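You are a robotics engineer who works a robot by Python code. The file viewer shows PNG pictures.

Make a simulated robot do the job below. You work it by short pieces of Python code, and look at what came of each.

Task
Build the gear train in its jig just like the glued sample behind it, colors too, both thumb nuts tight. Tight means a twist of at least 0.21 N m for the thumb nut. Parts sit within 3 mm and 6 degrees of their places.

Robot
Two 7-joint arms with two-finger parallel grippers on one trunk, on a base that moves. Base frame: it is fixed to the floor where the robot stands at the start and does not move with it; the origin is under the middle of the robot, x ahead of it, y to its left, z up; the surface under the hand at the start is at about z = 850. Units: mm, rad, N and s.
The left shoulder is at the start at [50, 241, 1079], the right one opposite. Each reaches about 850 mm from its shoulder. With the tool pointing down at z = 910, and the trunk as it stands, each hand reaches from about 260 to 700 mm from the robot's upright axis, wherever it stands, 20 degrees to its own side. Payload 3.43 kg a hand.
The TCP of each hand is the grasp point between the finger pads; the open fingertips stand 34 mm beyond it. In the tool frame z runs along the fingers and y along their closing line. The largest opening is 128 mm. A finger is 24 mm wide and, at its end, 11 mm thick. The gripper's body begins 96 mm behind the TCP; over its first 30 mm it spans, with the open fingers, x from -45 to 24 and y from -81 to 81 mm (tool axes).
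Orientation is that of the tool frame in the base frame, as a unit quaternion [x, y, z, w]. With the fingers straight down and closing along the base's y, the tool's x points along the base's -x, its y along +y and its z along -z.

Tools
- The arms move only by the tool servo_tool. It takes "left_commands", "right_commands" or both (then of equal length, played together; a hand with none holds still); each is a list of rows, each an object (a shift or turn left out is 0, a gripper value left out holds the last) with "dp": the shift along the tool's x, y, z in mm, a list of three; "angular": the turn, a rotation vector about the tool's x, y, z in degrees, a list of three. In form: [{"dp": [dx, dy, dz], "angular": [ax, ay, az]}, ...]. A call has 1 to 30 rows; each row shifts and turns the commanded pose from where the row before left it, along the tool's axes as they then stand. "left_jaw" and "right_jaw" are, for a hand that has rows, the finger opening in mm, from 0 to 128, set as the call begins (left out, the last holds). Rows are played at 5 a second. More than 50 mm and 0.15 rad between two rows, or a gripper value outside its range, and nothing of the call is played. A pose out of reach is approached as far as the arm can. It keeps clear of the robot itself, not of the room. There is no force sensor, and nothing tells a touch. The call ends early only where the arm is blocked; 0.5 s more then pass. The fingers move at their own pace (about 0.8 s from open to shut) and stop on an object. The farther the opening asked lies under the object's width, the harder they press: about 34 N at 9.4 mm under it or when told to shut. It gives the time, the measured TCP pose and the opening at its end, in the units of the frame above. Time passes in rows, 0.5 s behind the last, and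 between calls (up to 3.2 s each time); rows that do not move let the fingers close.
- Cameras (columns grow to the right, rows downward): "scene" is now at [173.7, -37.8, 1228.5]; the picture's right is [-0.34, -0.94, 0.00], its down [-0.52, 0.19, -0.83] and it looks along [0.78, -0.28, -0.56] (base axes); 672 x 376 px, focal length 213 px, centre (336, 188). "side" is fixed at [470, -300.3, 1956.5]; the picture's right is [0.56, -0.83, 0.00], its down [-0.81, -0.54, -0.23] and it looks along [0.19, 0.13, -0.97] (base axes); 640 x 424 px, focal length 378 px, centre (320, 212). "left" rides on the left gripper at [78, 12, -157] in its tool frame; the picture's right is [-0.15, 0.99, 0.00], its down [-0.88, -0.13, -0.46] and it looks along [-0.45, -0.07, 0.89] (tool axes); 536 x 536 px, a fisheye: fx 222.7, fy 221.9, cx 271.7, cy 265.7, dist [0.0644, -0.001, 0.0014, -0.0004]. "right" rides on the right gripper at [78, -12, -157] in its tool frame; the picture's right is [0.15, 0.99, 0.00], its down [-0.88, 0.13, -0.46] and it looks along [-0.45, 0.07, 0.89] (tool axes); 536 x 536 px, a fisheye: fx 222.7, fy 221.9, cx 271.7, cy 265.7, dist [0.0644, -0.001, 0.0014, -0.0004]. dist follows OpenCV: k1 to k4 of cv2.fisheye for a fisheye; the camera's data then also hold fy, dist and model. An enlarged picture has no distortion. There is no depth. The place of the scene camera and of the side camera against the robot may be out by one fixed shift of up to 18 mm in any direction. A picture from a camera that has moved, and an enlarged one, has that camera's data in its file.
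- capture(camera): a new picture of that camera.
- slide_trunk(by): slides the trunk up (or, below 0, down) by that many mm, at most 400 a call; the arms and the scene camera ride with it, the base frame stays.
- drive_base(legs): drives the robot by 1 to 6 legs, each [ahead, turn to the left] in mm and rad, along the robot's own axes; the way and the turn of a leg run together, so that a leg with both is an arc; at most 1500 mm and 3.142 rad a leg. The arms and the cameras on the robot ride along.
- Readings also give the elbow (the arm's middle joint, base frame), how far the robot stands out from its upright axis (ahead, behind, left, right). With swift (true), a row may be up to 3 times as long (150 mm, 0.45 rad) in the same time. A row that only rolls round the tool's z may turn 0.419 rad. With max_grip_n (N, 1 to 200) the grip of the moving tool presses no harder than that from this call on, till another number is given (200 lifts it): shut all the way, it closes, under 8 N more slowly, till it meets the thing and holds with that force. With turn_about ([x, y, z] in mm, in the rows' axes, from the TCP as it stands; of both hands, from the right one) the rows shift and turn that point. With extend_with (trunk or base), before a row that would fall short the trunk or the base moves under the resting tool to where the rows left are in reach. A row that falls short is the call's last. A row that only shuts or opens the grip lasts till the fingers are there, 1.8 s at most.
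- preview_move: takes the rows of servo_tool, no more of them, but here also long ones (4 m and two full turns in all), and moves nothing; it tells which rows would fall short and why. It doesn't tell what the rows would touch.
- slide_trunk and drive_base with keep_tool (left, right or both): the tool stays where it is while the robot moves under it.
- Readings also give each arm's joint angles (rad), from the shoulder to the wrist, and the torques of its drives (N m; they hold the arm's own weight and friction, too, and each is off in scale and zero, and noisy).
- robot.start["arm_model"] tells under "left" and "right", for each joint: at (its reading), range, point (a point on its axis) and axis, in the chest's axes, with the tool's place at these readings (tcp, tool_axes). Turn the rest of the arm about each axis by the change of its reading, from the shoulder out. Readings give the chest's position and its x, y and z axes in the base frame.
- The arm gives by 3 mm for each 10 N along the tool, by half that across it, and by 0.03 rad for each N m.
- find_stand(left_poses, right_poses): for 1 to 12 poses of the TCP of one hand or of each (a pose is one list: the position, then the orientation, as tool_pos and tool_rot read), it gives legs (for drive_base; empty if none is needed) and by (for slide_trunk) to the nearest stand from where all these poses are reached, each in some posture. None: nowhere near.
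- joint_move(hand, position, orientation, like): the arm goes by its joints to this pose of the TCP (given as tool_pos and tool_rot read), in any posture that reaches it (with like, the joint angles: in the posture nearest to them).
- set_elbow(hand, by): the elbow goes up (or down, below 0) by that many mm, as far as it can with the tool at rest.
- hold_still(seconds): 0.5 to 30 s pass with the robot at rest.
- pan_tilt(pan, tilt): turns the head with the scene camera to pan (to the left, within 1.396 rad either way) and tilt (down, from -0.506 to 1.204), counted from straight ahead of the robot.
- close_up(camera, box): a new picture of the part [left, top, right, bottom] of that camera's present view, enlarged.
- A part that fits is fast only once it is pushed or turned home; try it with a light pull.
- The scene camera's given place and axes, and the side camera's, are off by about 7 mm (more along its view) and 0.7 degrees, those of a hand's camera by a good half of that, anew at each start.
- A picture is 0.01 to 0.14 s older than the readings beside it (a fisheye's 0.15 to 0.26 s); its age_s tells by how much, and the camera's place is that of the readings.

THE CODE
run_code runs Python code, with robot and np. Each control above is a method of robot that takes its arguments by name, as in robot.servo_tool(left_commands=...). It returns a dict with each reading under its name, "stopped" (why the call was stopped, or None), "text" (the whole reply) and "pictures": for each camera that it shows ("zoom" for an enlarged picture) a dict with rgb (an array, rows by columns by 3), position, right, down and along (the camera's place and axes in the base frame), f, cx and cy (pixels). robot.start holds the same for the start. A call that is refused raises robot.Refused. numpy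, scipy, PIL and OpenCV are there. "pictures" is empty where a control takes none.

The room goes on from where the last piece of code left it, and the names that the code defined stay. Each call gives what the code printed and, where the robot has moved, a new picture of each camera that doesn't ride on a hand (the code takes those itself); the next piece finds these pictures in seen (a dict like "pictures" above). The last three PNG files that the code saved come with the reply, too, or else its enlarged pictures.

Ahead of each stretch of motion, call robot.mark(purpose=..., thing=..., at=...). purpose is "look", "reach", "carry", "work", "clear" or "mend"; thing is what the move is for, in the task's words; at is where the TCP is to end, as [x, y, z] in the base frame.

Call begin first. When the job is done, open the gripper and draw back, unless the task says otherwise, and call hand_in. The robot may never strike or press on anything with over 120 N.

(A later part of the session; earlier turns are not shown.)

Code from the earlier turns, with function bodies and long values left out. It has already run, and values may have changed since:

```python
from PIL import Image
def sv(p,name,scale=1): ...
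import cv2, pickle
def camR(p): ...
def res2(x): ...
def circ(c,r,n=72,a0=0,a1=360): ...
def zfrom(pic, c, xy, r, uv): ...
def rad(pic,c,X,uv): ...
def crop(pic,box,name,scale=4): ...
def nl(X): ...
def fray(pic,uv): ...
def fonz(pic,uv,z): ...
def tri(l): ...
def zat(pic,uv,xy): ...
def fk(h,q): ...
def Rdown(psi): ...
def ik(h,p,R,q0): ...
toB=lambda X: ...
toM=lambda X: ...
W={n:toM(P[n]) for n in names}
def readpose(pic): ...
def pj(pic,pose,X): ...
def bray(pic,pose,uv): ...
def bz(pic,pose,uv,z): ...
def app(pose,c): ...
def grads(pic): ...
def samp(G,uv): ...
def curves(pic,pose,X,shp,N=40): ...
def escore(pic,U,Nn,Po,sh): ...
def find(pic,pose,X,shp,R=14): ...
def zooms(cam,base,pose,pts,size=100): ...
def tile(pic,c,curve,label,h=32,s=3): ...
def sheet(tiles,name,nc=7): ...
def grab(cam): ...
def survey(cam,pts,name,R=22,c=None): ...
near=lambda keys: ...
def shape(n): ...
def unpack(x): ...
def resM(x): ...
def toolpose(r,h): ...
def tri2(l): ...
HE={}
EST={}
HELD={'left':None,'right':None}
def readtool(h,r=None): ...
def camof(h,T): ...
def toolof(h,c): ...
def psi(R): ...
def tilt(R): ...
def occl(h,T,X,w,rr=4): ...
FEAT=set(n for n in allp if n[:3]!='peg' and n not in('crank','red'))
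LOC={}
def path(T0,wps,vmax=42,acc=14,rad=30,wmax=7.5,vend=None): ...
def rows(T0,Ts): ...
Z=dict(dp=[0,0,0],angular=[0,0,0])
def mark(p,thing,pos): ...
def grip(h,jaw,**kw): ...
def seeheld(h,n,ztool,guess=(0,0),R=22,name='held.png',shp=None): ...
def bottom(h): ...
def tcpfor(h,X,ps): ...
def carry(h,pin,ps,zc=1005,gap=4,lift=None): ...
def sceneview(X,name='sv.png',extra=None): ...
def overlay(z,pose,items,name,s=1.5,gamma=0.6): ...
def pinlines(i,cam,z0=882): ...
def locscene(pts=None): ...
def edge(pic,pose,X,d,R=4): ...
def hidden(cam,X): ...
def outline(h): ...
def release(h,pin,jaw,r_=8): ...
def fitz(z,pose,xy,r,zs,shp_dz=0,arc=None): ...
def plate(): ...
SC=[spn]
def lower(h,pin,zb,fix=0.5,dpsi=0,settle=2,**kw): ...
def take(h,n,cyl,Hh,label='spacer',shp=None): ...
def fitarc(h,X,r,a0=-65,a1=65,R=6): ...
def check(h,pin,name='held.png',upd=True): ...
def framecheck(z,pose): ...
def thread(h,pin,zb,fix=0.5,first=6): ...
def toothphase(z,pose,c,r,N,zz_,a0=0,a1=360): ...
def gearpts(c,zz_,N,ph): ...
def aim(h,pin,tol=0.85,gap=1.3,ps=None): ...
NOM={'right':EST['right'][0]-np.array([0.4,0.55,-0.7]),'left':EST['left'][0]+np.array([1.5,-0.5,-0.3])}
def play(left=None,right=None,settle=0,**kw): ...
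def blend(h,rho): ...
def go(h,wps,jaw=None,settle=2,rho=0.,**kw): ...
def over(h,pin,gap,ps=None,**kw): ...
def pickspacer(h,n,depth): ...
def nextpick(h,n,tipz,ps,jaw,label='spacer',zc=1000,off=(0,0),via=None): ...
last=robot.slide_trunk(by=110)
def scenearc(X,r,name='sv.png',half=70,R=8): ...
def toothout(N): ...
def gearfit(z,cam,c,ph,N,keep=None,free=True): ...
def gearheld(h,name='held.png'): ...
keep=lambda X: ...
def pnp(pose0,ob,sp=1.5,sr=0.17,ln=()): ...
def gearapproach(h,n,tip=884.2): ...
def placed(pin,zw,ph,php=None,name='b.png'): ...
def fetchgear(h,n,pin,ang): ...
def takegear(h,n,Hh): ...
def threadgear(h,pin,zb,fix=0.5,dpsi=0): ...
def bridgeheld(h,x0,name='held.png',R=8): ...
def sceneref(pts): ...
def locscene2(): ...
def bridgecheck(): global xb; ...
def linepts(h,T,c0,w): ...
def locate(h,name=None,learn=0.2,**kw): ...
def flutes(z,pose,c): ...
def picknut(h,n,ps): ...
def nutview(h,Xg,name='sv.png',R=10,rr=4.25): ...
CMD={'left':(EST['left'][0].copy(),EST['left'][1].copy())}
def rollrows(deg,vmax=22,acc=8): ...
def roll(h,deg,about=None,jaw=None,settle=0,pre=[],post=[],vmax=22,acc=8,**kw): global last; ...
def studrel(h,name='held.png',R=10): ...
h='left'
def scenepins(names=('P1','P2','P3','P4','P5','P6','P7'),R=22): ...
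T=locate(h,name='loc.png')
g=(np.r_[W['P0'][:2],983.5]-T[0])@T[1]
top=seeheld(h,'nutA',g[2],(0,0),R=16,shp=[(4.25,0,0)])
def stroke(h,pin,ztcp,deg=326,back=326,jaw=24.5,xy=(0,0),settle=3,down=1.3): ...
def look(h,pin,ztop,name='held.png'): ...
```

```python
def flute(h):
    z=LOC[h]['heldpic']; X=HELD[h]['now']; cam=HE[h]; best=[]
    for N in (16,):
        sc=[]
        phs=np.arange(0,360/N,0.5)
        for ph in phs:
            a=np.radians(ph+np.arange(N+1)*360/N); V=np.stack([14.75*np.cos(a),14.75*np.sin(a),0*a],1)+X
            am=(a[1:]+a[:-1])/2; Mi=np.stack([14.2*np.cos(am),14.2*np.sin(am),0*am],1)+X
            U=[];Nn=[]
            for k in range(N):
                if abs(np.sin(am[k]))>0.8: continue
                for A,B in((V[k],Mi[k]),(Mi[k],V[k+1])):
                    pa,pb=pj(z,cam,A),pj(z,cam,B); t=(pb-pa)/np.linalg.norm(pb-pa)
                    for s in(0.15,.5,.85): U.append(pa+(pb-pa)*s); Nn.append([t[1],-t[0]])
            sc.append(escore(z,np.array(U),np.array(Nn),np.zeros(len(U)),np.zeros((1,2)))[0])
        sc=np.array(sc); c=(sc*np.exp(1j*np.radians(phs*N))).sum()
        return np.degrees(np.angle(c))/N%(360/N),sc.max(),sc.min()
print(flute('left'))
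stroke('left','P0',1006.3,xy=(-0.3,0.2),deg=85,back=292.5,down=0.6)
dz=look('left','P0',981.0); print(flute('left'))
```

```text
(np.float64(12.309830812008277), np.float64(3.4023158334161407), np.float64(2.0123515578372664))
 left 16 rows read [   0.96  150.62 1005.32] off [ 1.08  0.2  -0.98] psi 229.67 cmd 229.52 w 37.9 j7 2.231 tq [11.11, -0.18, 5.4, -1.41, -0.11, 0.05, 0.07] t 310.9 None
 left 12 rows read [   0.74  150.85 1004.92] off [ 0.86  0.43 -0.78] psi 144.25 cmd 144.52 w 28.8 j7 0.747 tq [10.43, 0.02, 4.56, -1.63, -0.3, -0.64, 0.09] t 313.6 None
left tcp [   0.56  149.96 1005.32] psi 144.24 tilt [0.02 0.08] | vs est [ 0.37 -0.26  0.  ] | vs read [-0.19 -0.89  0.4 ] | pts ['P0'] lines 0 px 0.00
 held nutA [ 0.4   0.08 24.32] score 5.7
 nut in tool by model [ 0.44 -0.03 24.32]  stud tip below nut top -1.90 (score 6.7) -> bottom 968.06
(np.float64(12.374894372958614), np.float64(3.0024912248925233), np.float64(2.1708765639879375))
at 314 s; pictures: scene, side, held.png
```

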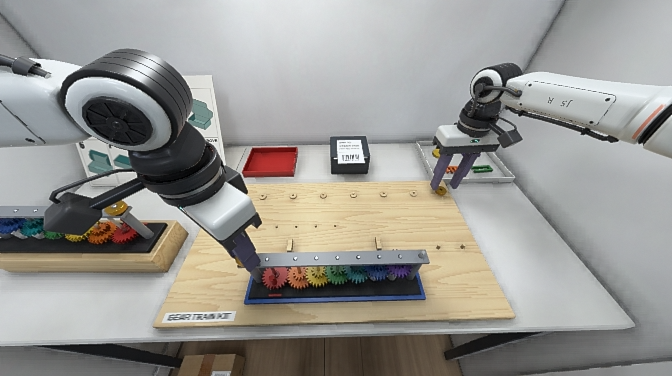

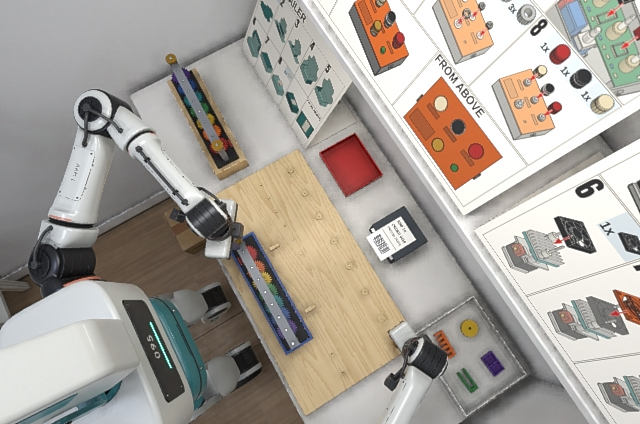

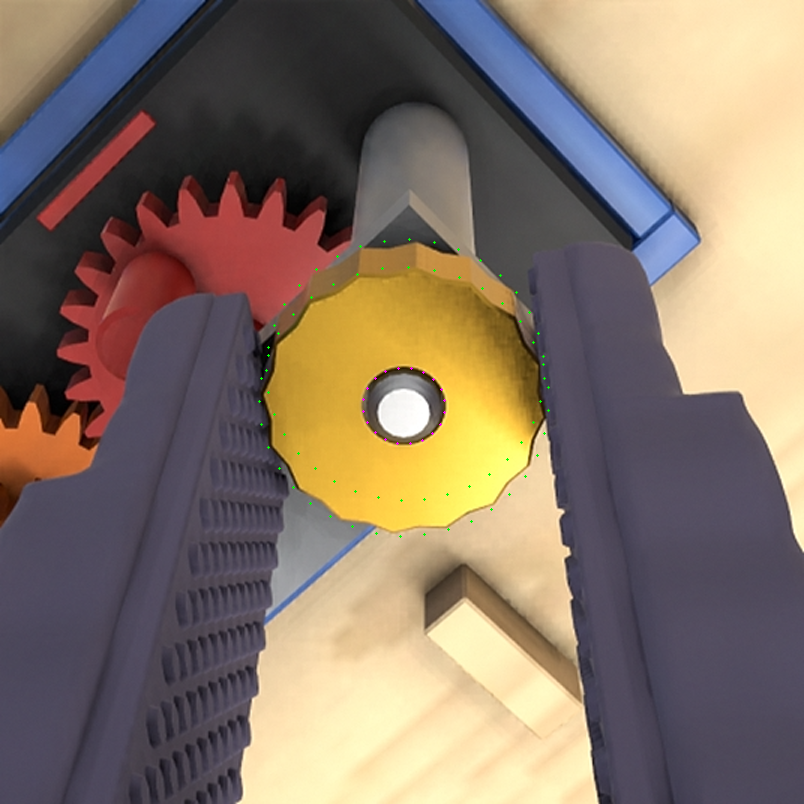

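```python
def quick(h):
    grab_=grab(h); LOC[h]['base']=grab_
    top=seeheld(h,HELD[h]['n'],HELD[h]['now'][2],HELD[h]['now'][:2],R=8,shp=[(4.25,0,0)]); HELD[h]['now']=top
    print('  flute %.1f'%flute(h)[0],'stud %.2f'%studrel(h)[1])
h='left'; mark('work','thumb nut',CMD[h][0])
for k in range(5):
    roll(h,18,settle=1,vmax=10,acc=10); quick(h)
    if last[h+'_joint torques'][6]<-0.06: break
```

```text
left 3 rows read [   0.74  150.85 1004.92] off [ 0.86  0.43 -0.78] psi 126.39 cmd 126.52 w 28.8 j7 0.442 tq [9.76, -0.16, 5.22, -1.08, -0.15, -0.11, 0.0] t 314.4 None
 held nutA [ 0.44  0.05 24.32] score 4.4
  flute 12.5 stud -1.95
 left 3 rows read [   0.61  150.89 1004.82] off [ 0.72  0.47 -0.88] psi 108.38 cmd 108.52 w 28.8 j7 0.129 tq [9.92, 0.64, 4.63, -1.15, -0.15, -0.64, -0.01] t 315.1 None
 held nutA [ 0.42  0.09 24.32] score 3.4
  flute 12.3 stud -2.00
 left 3 rows read [   0.69  150.49 1007.22] off [0.8  0.07 1.52] psi 90.53 cmd 90.52 w 28.8 j7 -0.178 tq [9.65, 0.07, 4.82, -1.52, -0.14, -0.25, -0.08] t 315.8 None
 held nutA [ 0.62  0.01 24.32] score 2.9
  flute 12.8 stud -2.55
at 316 s; pictures: scene, side, held.png
```

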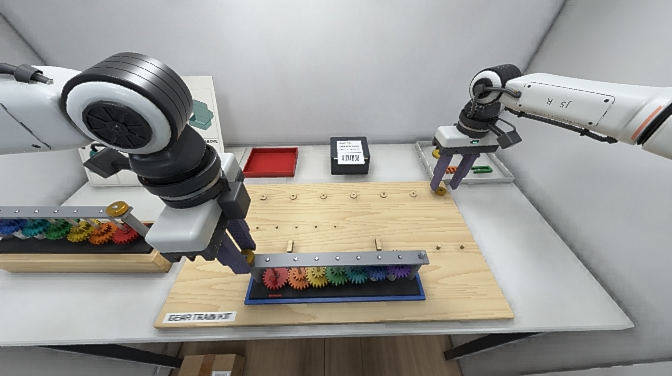

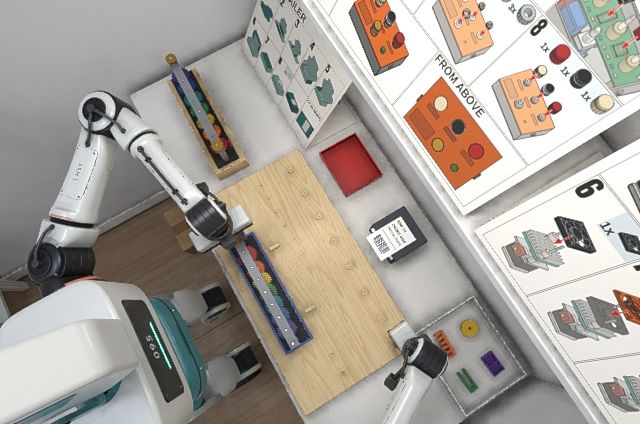

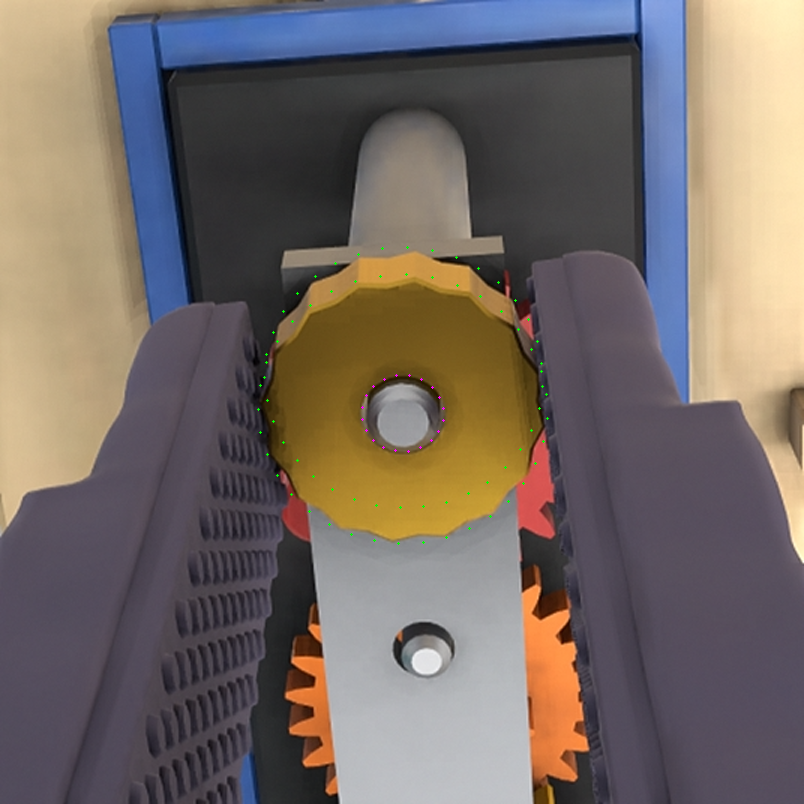

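```python
h='left'
roll(h,10,settle=2,vmax=10,acc=10); quick(h)
```

```text
left 3 rows read [   0.74  150.85 1007.22] off [0.86 0.43 1.52] psi 80.82 cmd 80.52 w 28.8 j7 -0.349 tq [10.55, 0.07, 5.39, -1.04, -0.13, -0.09, -0.11] t 316.4 None
 held nutA [ 0.18  0.05 24.32] score 2.8
  flute 10.1 stud -2.40
at 316 s; pictures: scene, side, held.png
```

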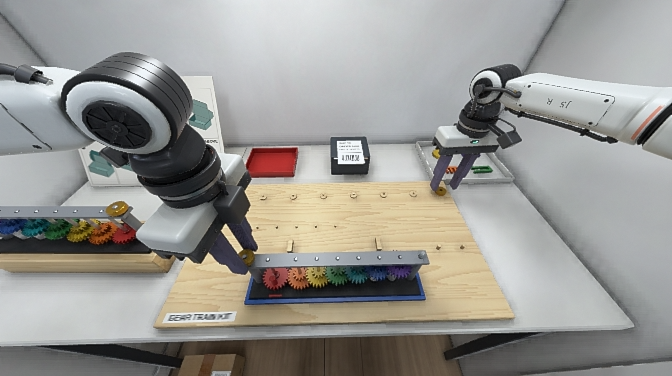

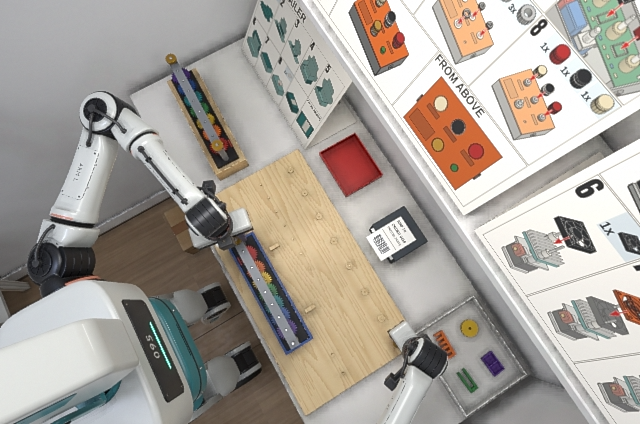

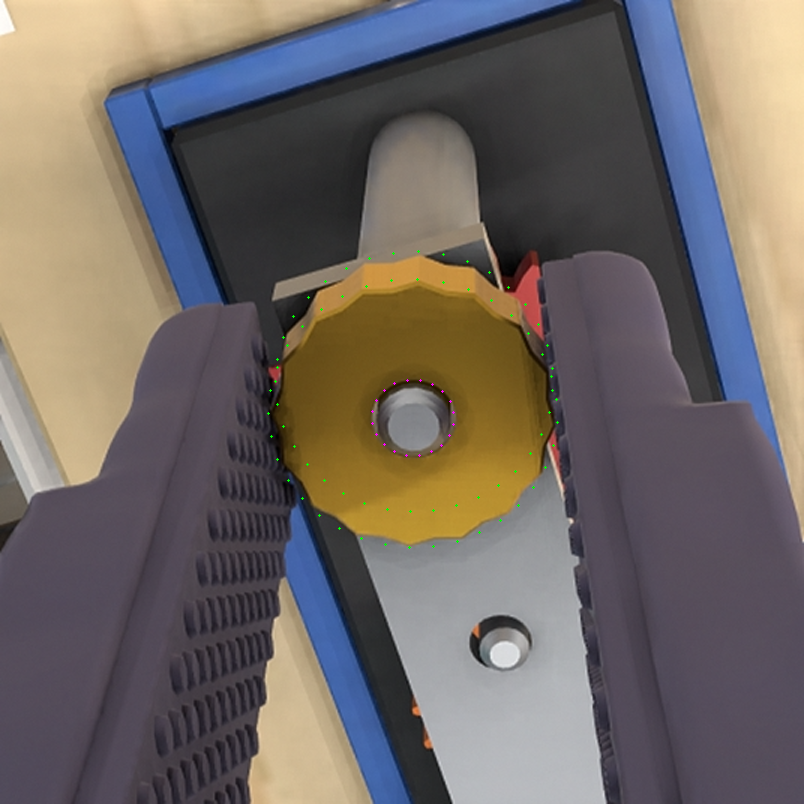

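```python
for k in range(4):
    r=robot.capture(camera='left'); print([kk for kk in r if kk!='pictures'] if k==0 else '', r.get('left_joint torques'), r.get('t'))
print(r['text'][:600])
sv(r['pictures']['left'],'l.png',1)
```

```text
['stopped', 'text', 'taken'] None None
 None None
 None None
 None None
taken
at 316 s; pictures: l.png
```

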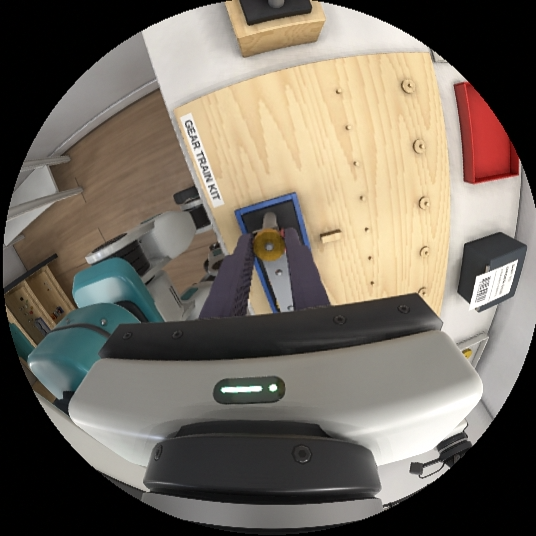

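```python
h='left'; mark('work','thumb nut',CMD[h][0])
roll(h,10,jaw=0,pre=[Z],settle=2,vmax=6,acc=6); quick(h)
```

```text
left 5 rows read [   0.93  150.93 1007.22] off [1.04 0.51 1.52] psi 71.23 cmd 70.52 w 28.5 j7 -0.517 tq [11.02, -0.78, 5.7, -1.2, -0.1, -0.11, -0.27] t 317.8 None
 held nutA [ 0.1  -0.08 24.32] score 2.7
  flute 8.0 stud -2.50
at 318 s; pictures: scene, side, held.png
```

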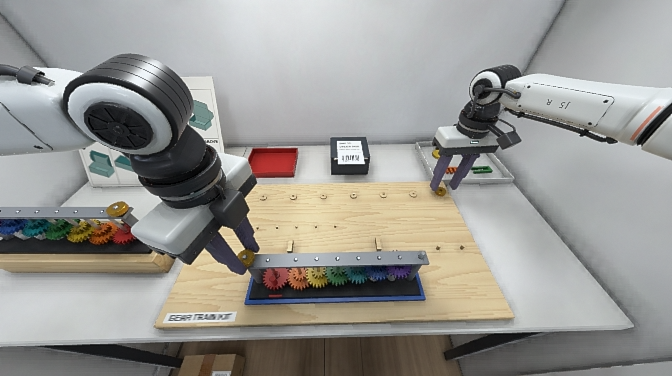

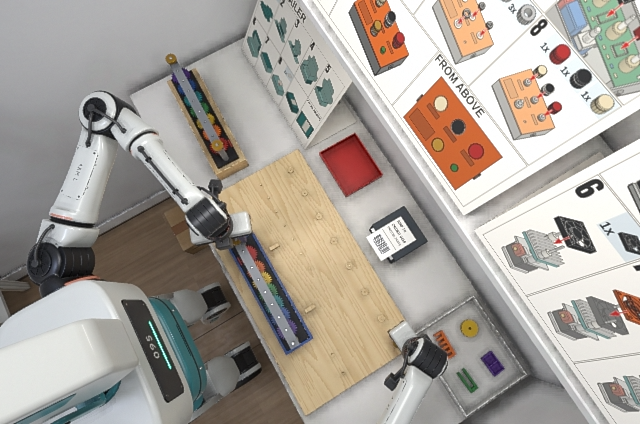

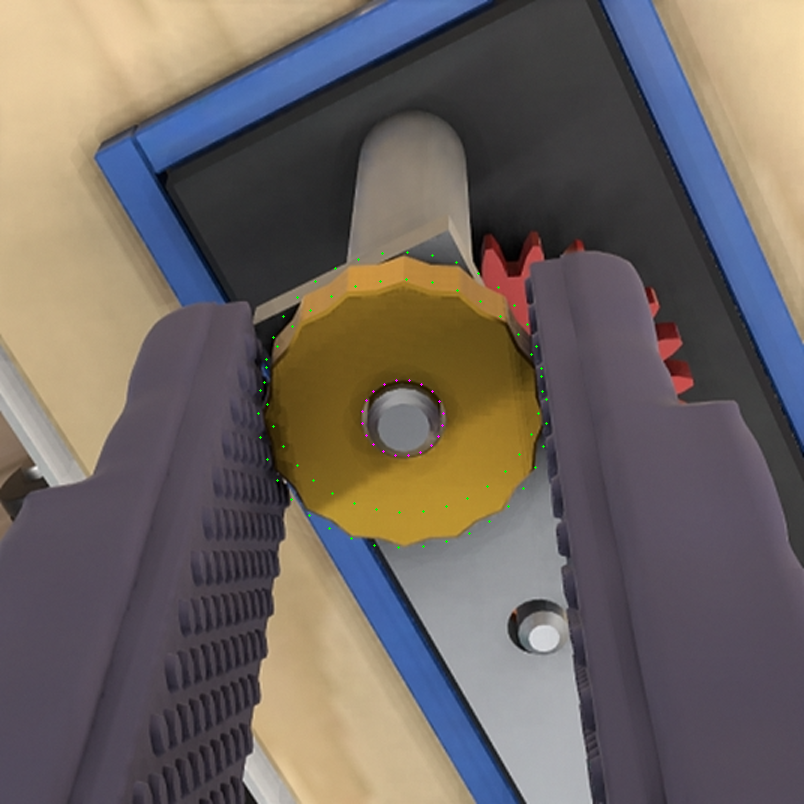

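```python
h='left'
roll(h,6,settle=2,vmax=6,acc=6); quick(h)
```

```text
left 3 rows read [   1.02  150.98 1007.22] off [1.13 0.56 1.52] psi 65.20 cmd 64.52 w 28.5 j7 -0.62 tq [10.83, 0.09, 5.9, -0.72, -0.24, 0.03, -0.3] t 318.5 None
 held nutA [-0.01 -0.09 24.32] score 2.8
  flute 5.5 stud -2.35
at 319 s; pictures: scene, side, held.png
```

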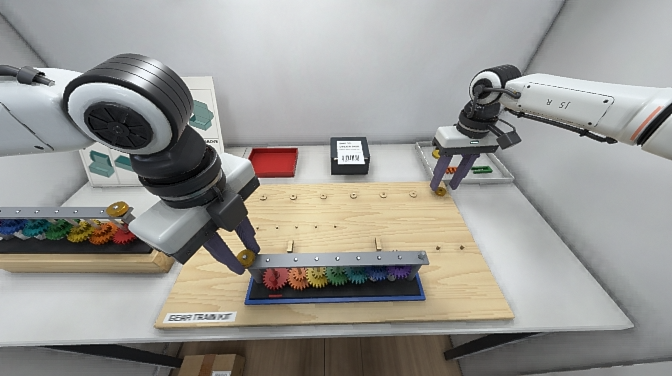

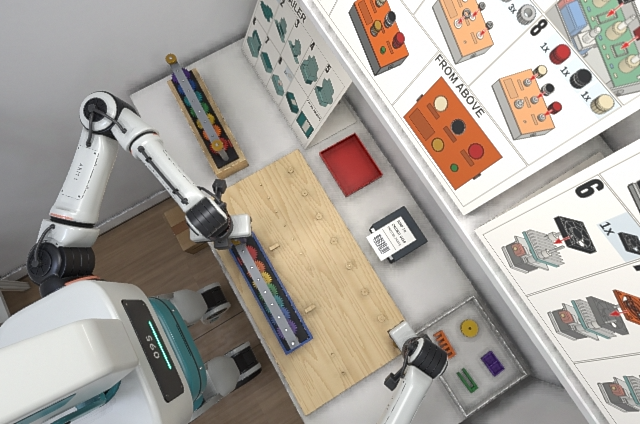

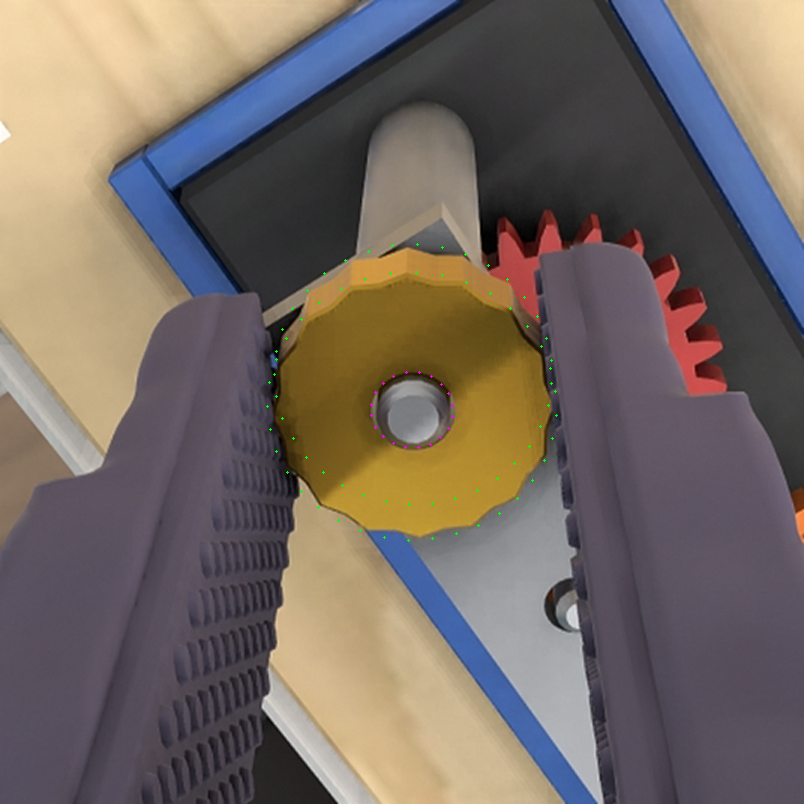

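```python
h='left'; EST[h]=(CMD[h][0].copy(),CMD[h][1].copy()); NOM[h]=CMD[h][0].copy()
p=CMD[h][0]; e=np.array([-10,255,1100.])
mark('clear','thumb nut',e); grip(h,44); HELD[h]=None; FEAT.discard('P0')
go(h,[([p[0],p[1],1060],None),(e,None)],rad=30,settle=0)
print(last['left_joint torques'])
h='right'
e=np.array([*W['nutB'][:2],874.0+34]); mark('reach','thumb nut',e)
T=locate(h)
go(h,[(e,183)],vmax=10,acc=6,settle=0,rho=0.4); grip(h,0)
T=locate(h); FEAT.discard('nutB'); g=(W['nutB']-T[0])@T[1]; print('nut in tool',g,'by reading',(W['nutB']-readtool(h)[0])@T[1])
HELD[h]=dict(n='nutB',top=g,cyl=[(15,0,9)],H=13,label='thumb nut',shp=[(4.25,0,0)],axis=np.array([0,0,1.]))
HELD[h]['top']=seeheld(h,'nutB',g[2],(g[0],0),shp=[(4.25,0,0)],R=8)
z,pose=sceneview(W['P0']+[0,0,-5])
```

```text
left 1 rows: read [   1.02  150.98 1007.22] off [1.13 0.56 1.52] psi 64.7 w 44.6 t 319.3
 left 8 rows: read [  -8.64  257.67 1100.82] off [1.36 2.67 0.82] psi 64.7 w 44.6 t 321.3
[9.44, -2.44, 5.17, -2.41, -0.09, -0.07, 0.1]
right tcp [ 234.52 -300.89  928.16] psi 182.99 tilt [-0.08 -0.25] | vs est [ 0.11 -0.15  0.1 ] | vs read [ 0.28 -0.78  0.32] | pts ['nutB'] lines 12 px 0.06
 right 4 rows: read [ 234.18 -298.59  909.34] off [0.15 1.37 1.34] psi 183.1 w 43.6 t 322.5
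 right 1 rows: read [ 234.17 -299.03  909.44] off [0.14 0.92 1.44] psi 183.1 w 28.7 t 323.7
right tcp [ 235.61 -299.75  906.05] psi 182.93 tilt [-0.01  0.24] | vs est [ 1.58  0.2  -1.95] | vs read [ 1.44 -0.72 -3.39] | pts ['nutB'] lines 11 px 0.31
nut in tool [ 1.59 -0.22 23.23] by reading [ 0.19 -1.02 26.62]
 held nutB [ 1.55 -0.16 23.23] score 2.5
at 324 s; pictures: scene, side, held.png, sv.png
```

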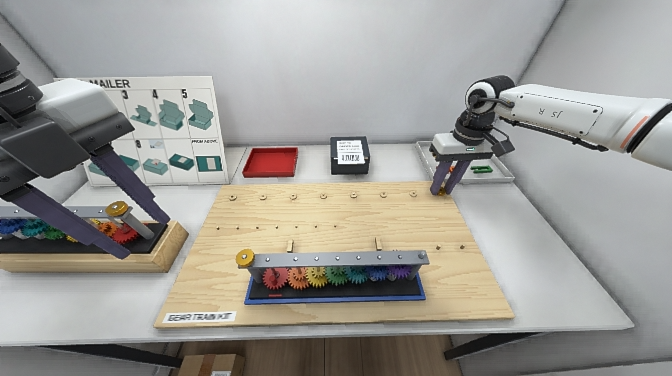

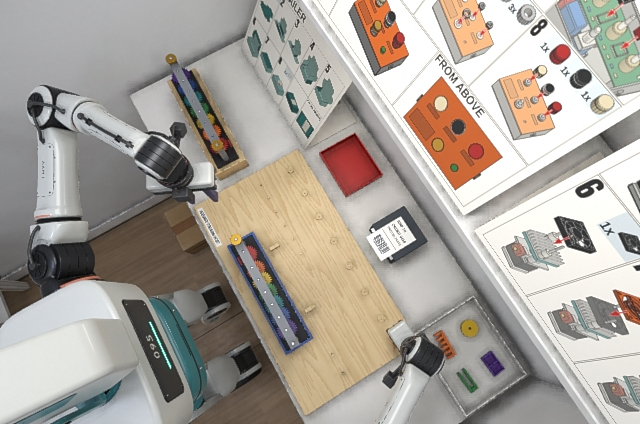

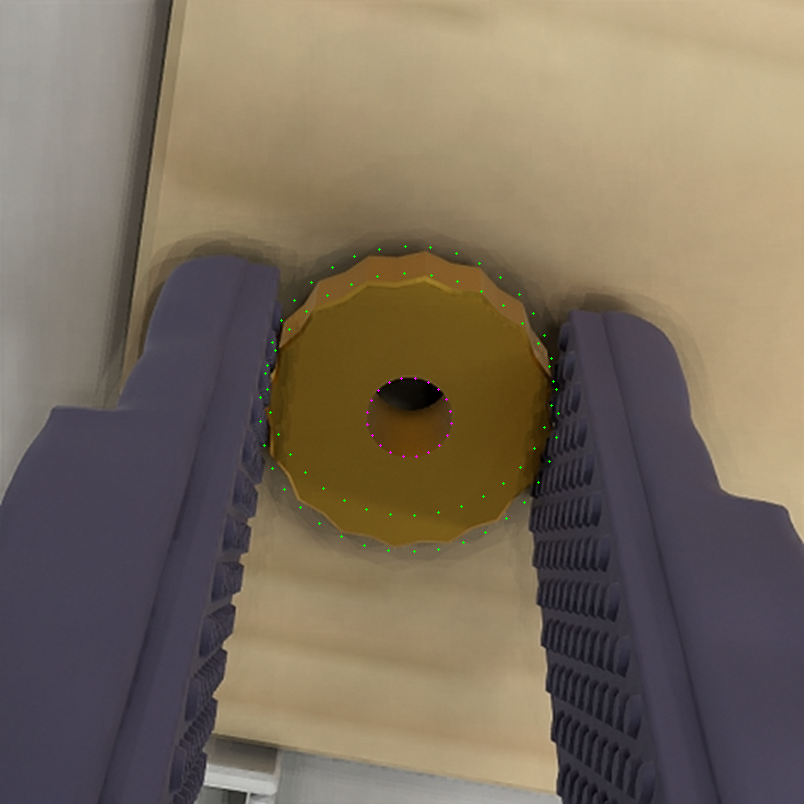

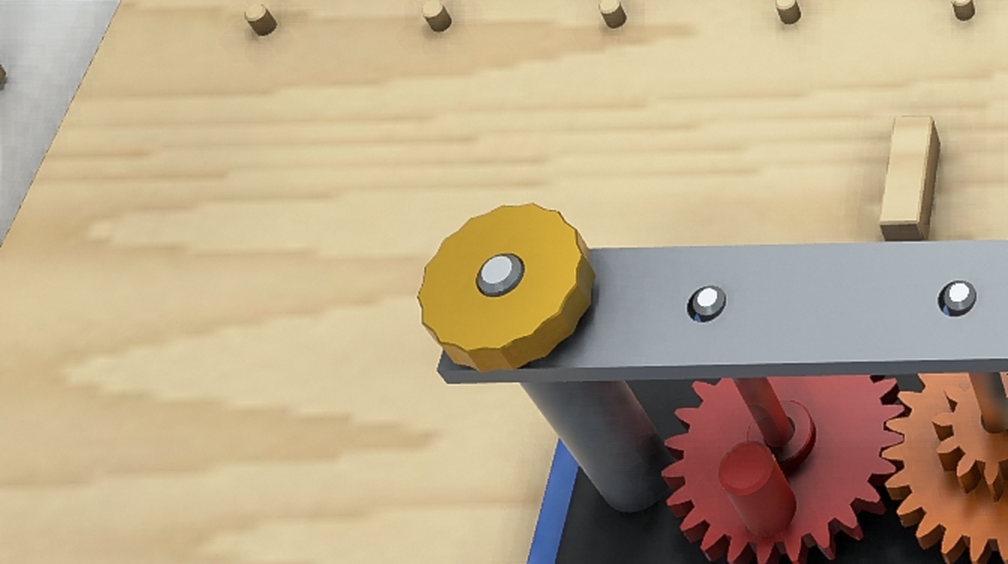

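```python
locscene2(); obs=scenepins(('P0','P1','P2','P3','P4','P5','P6','P7','P8'),R=10)
z,pose=sceneview(W['P8'])
for n in('P7','P8'):
    pass
im=cv2.resize(z['rgb'],None,fx=1.5,fy=1.5,interpolation=cv2.INTER_CUBIC)
for n in('P7','P8'):
    for p in curves(z,SC[0],W[n],shape(n))[0]: cv2.circle(im,tuple(int(v) for v in p*1.5),1,(255,0,255),-1)
Image.fromarray(im).save('sv.png')
h='right'; HELD[h]['top']=seeheld(h,'nutB',25.3,(0.8,0),shp=[(4.25,0,0)],R=8)
EST[h]=(np.array([234.7,-299.9,908.1]),EST[h][1]); NOM[h]=np.array([234.3,-300,908.0])
p=EST[h][0]; e=tcpfor(h,W['P8']+[0,0,3.5],241)
play(right=path((p,Rdown(183)),[([p[0],p[1],1043.3],None),([e[0],e[1],e[2]+28],241),(e,241,14)],rad=[35,18]),preview=True)
```

```text
head moved [-0.06  0.05  1.53] lines 72 px 0.21
P0 score 4.7 px [0.49 0.3 ] at z=970 [6.42 5.73]
P1 score 5.4 px [0.43 0.24] at z=970 [-0.08 -0.14]
P2 score 5.4 px [-0.26 -0.07] at z=970 [0.02 0.08]
P3 score 5.2 px [-0.45  0.11] at z=970 [-0.03  0.13]
P4 score 5.3 px [-0.45  0.18] at z=970 [-0.05  0.13]
P5 score 5.3 px [-0.82  0.24] at z=970 [-0.07  0.24]
P6 score 4.9 px [-1.01  0.18] at z=970 [-0.05  0.3 ]
P7 score 4.3 px [-1.14  0.36] at z=970 [-0.1   0.35]
P8 score 1.9 px [ 2.86 -4.76] at z=970 [ 7.94 -7.1 ]
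 held nutB [ 0.76 -0.06 25.3 ] score 2.4
16 rows every row is in reach
at 324 s; pictures: scene, side, sv.png, held.png
```

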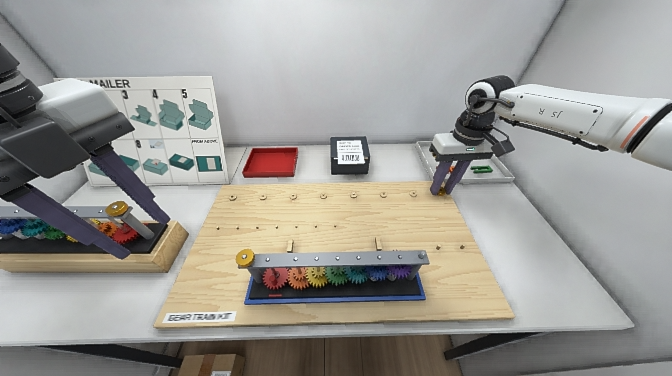

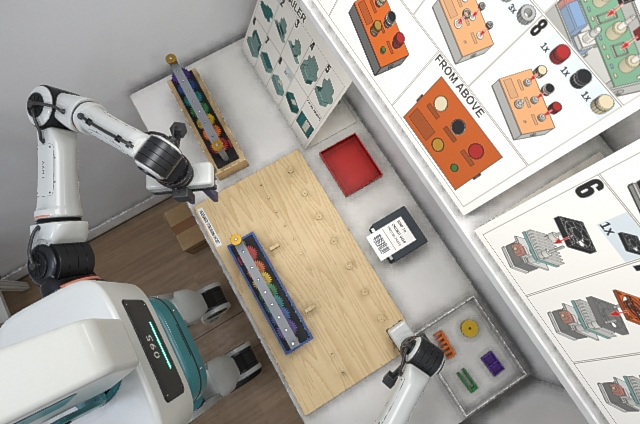

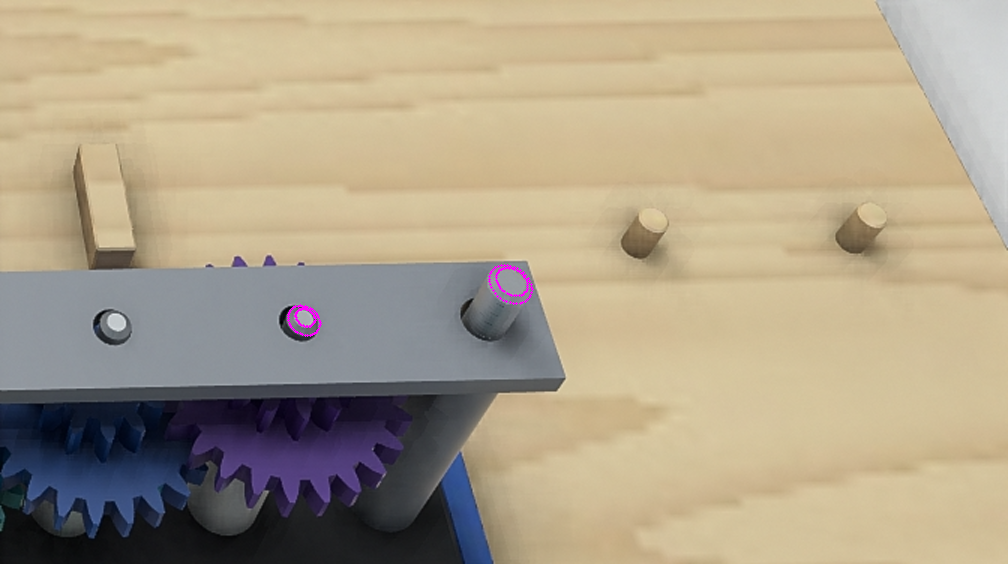

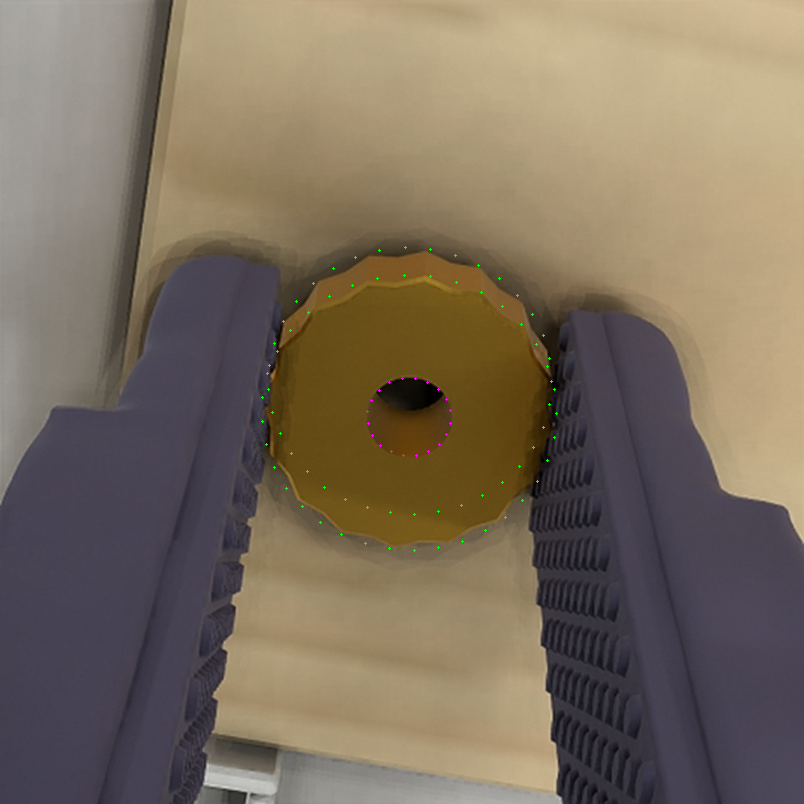

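```python
h='right'; FEAT.discard('P8')
carry(h,'P8',241,gap=3.5)
print(last[h+'_joint angles'],last[h+'_joint torques'],[ (k,v) for k,v in last.items() if 'allow' in k])
e=check(h,'P8')
T=EST[h]; Xg=T[0]+T[1]@HELD[h]['top']
z,cam,u,sc=nutview(h,Xg); print(sc,u,pj(z,cam,Xg))
zh=LOC[h]['heldpic']; uh=pj(zh,HE[h],HELD[h]['top'])
X,res=tri2([(z,cam,u),(zh,LOC[h]['cam'],uh)]); print(X,res,Xg,(X-T[0])@T[1])
```

```text
right 18 rows: read [  -2.11 -150.29 1025.24] off [-1.67 -1.21  0.48] psi 241.0 w 28.7 t 327.4
[1.866, 0.731, -1.635, 2.138, -1.314, 1.56, -2.822] [8.69, 0.01, 6.12, -1.77, 0.05, 0.23, -0.04] [("right joints allow a turn about the tool's z of", [6.283, -0.175])]
right tcp [  -1.57 -149.22 1026.98] psi 241.09 tilt [0.03 0.47] | vs est [-1.13 -0.14  2.22] | vs read [0.54 1.07 1.74] | pts [] lines 16 px 0.22
 held nutB [ 0.68 -0.06 25.3 ] score 5.5
 pin minus bottom [ 1.11 -0.18 -5.72] part tilt [0.03 0.47]
 head moved [ 0.15  0.02 -0.94] lines 78 px 0.13
0.7930480312860955 [328.79 191.01] [340.04 186.7 ]
[  -1.15 -148.15  997.78] 0.1358415143621084 [  -1.87 -149.71 1001.68] [-0.92  0.05 29.21]
at 327 s; pictures: scene, side, held.png, sv.png
```

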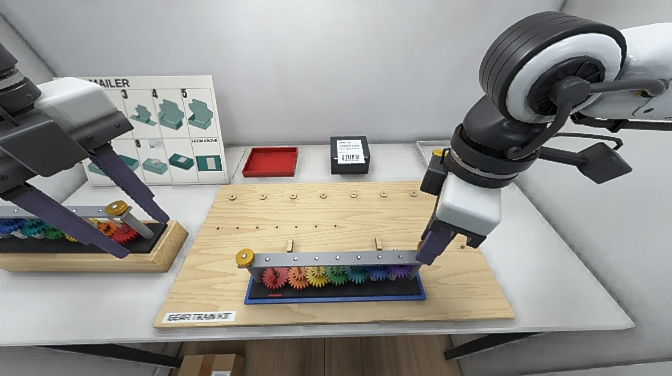

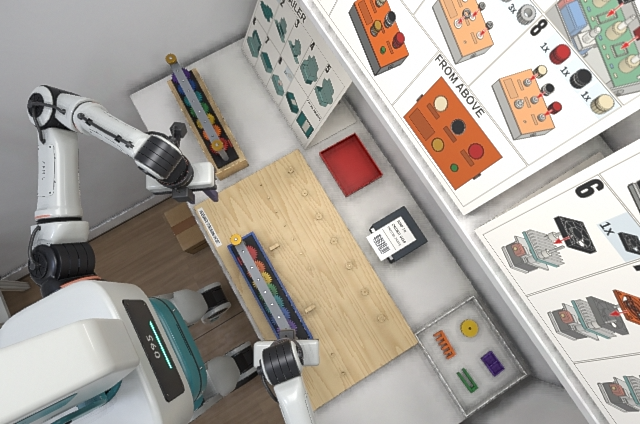

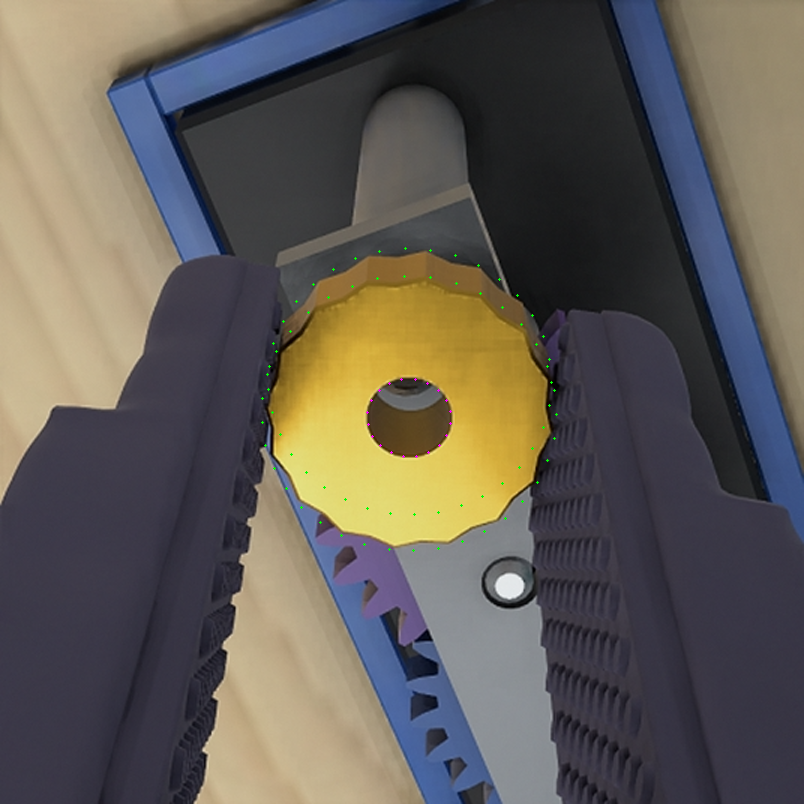

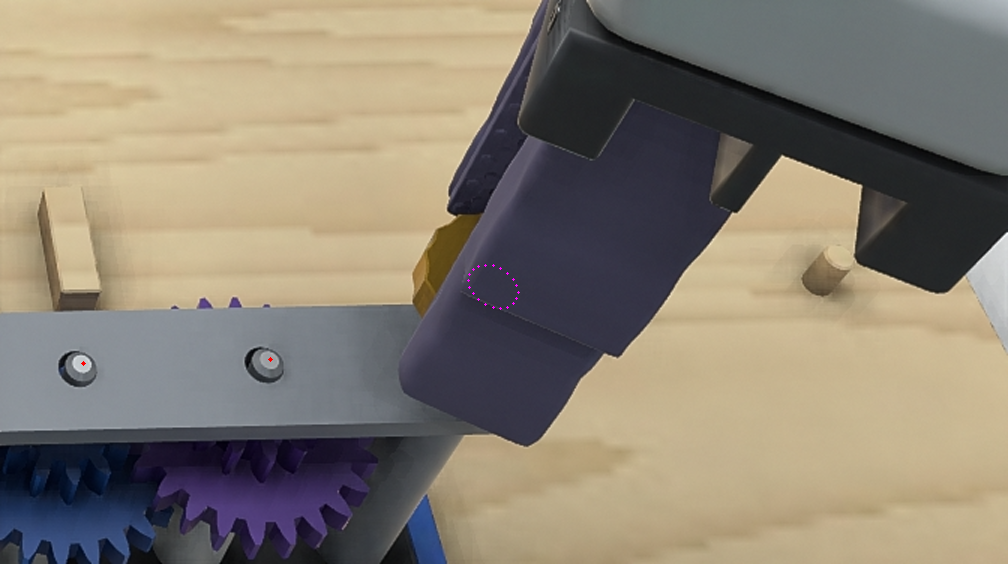

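```python
_occl=occl
def occl(h,T,X,w):
    if h=='right' and np.linalg.norm(X-W['P7'])<1e-6 and abs(psi(T[1])-241)<4: return False
    return _occl(h,T,X,w)
EST[h]=(np.array([-1.5,-149.5,1025.5]),EST[h][1])
e=check(h,'P8')
def rimfit(z,cam,X,ph,Rm,ks=range(16),r=14.75,dzs=(0,)):
    a=np.radians(ph+np.arange(17)*22.5); V=np.stack([r*np.cos(a),r*np.sin(a),0*a],1); am=(a[1:]+a[:-1])/2; Mi=np.stack([(r-.55)*np.cos(am),(r-.55)*np.sin(am),0*am],1)
    U=[];Nn=[]
    for dz in dzs:
      for k in ks:
        for A,B in((V[k],Mi[k]),(Mi[k],V[k+1])):
            pa,pb=pj(z,cam,X+Rm@(A+[0,0,dz])),pj(z,cam,X+Rm@(B+[0,0,dz])); t=(pb-pa)/np.linalg.norm(pb-pa)
            for s in(0.15,.5,.85): U.append(pa+(pb-pa)*s); Nn.append([t[1],-t[0]])
    return np.array(U),np.array(Nn)
HELD[h]['now']=HELD[h]['top']; ph=flute(h)[0]; print('phase',ph)
zh=LOC[h]['heldpic']
for r in np.arange(14.3,15.21,0.1):
    U,Nn=rimfit(zh,HE[h],HELD[h]['top'],ph,np.eye(3),r=r); print('%.1f %.2f'%(r,escore(zh,U,Nn,np.zeros(len(U)),np.zeros((1,2)))[0]),end=' | ')
T=EST[h]; Xg=T[0]+T[1]@HELD[h]['top']
z,_=sceneview(Xg,None); im=cv2.resize(z['rgb'],None,fx=3,fy=3,interpolation=cv2.INTER_CUBIC)
U,Nn=rimfit(z,SC[0],Xg,ph,T[1],dzs=(0,9))
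for p in U: cv2.circle(im,tuple(int(v) for v in p*3),1,(255,0,255),-1)
Image.fromarray(im[300:850,700:1300]).resize((1200,1100)).save('sv.png')
```

```text
right tcp [  -1.48 -150.89 1026.91] psi 241.07 tilt [0.   0.34] | vs est [ 0.02 -1.39  1.41] | vs read [ 0.63 -0.6   1.67] | pts ['P7'] lines 16 px 0.14
 held nutB [ 0.68 -0.06 25.3 ] score 5.7
 pin minus bottom [ 1.04  1.58 -5.65] part tilt [0.   0.34]
phase 19.905481809005607
14.3 3.66 | 14.4 4.53 | 14.5 4.66 | 14.6 3.88 | 14.7 3.17 | 14.8 3.06 | 14.9 2.89 | 15.0 2.46 | 15.1 1.89 | 15.2 1.54 |
at 327 s; pictures: held.png, sv.png
```

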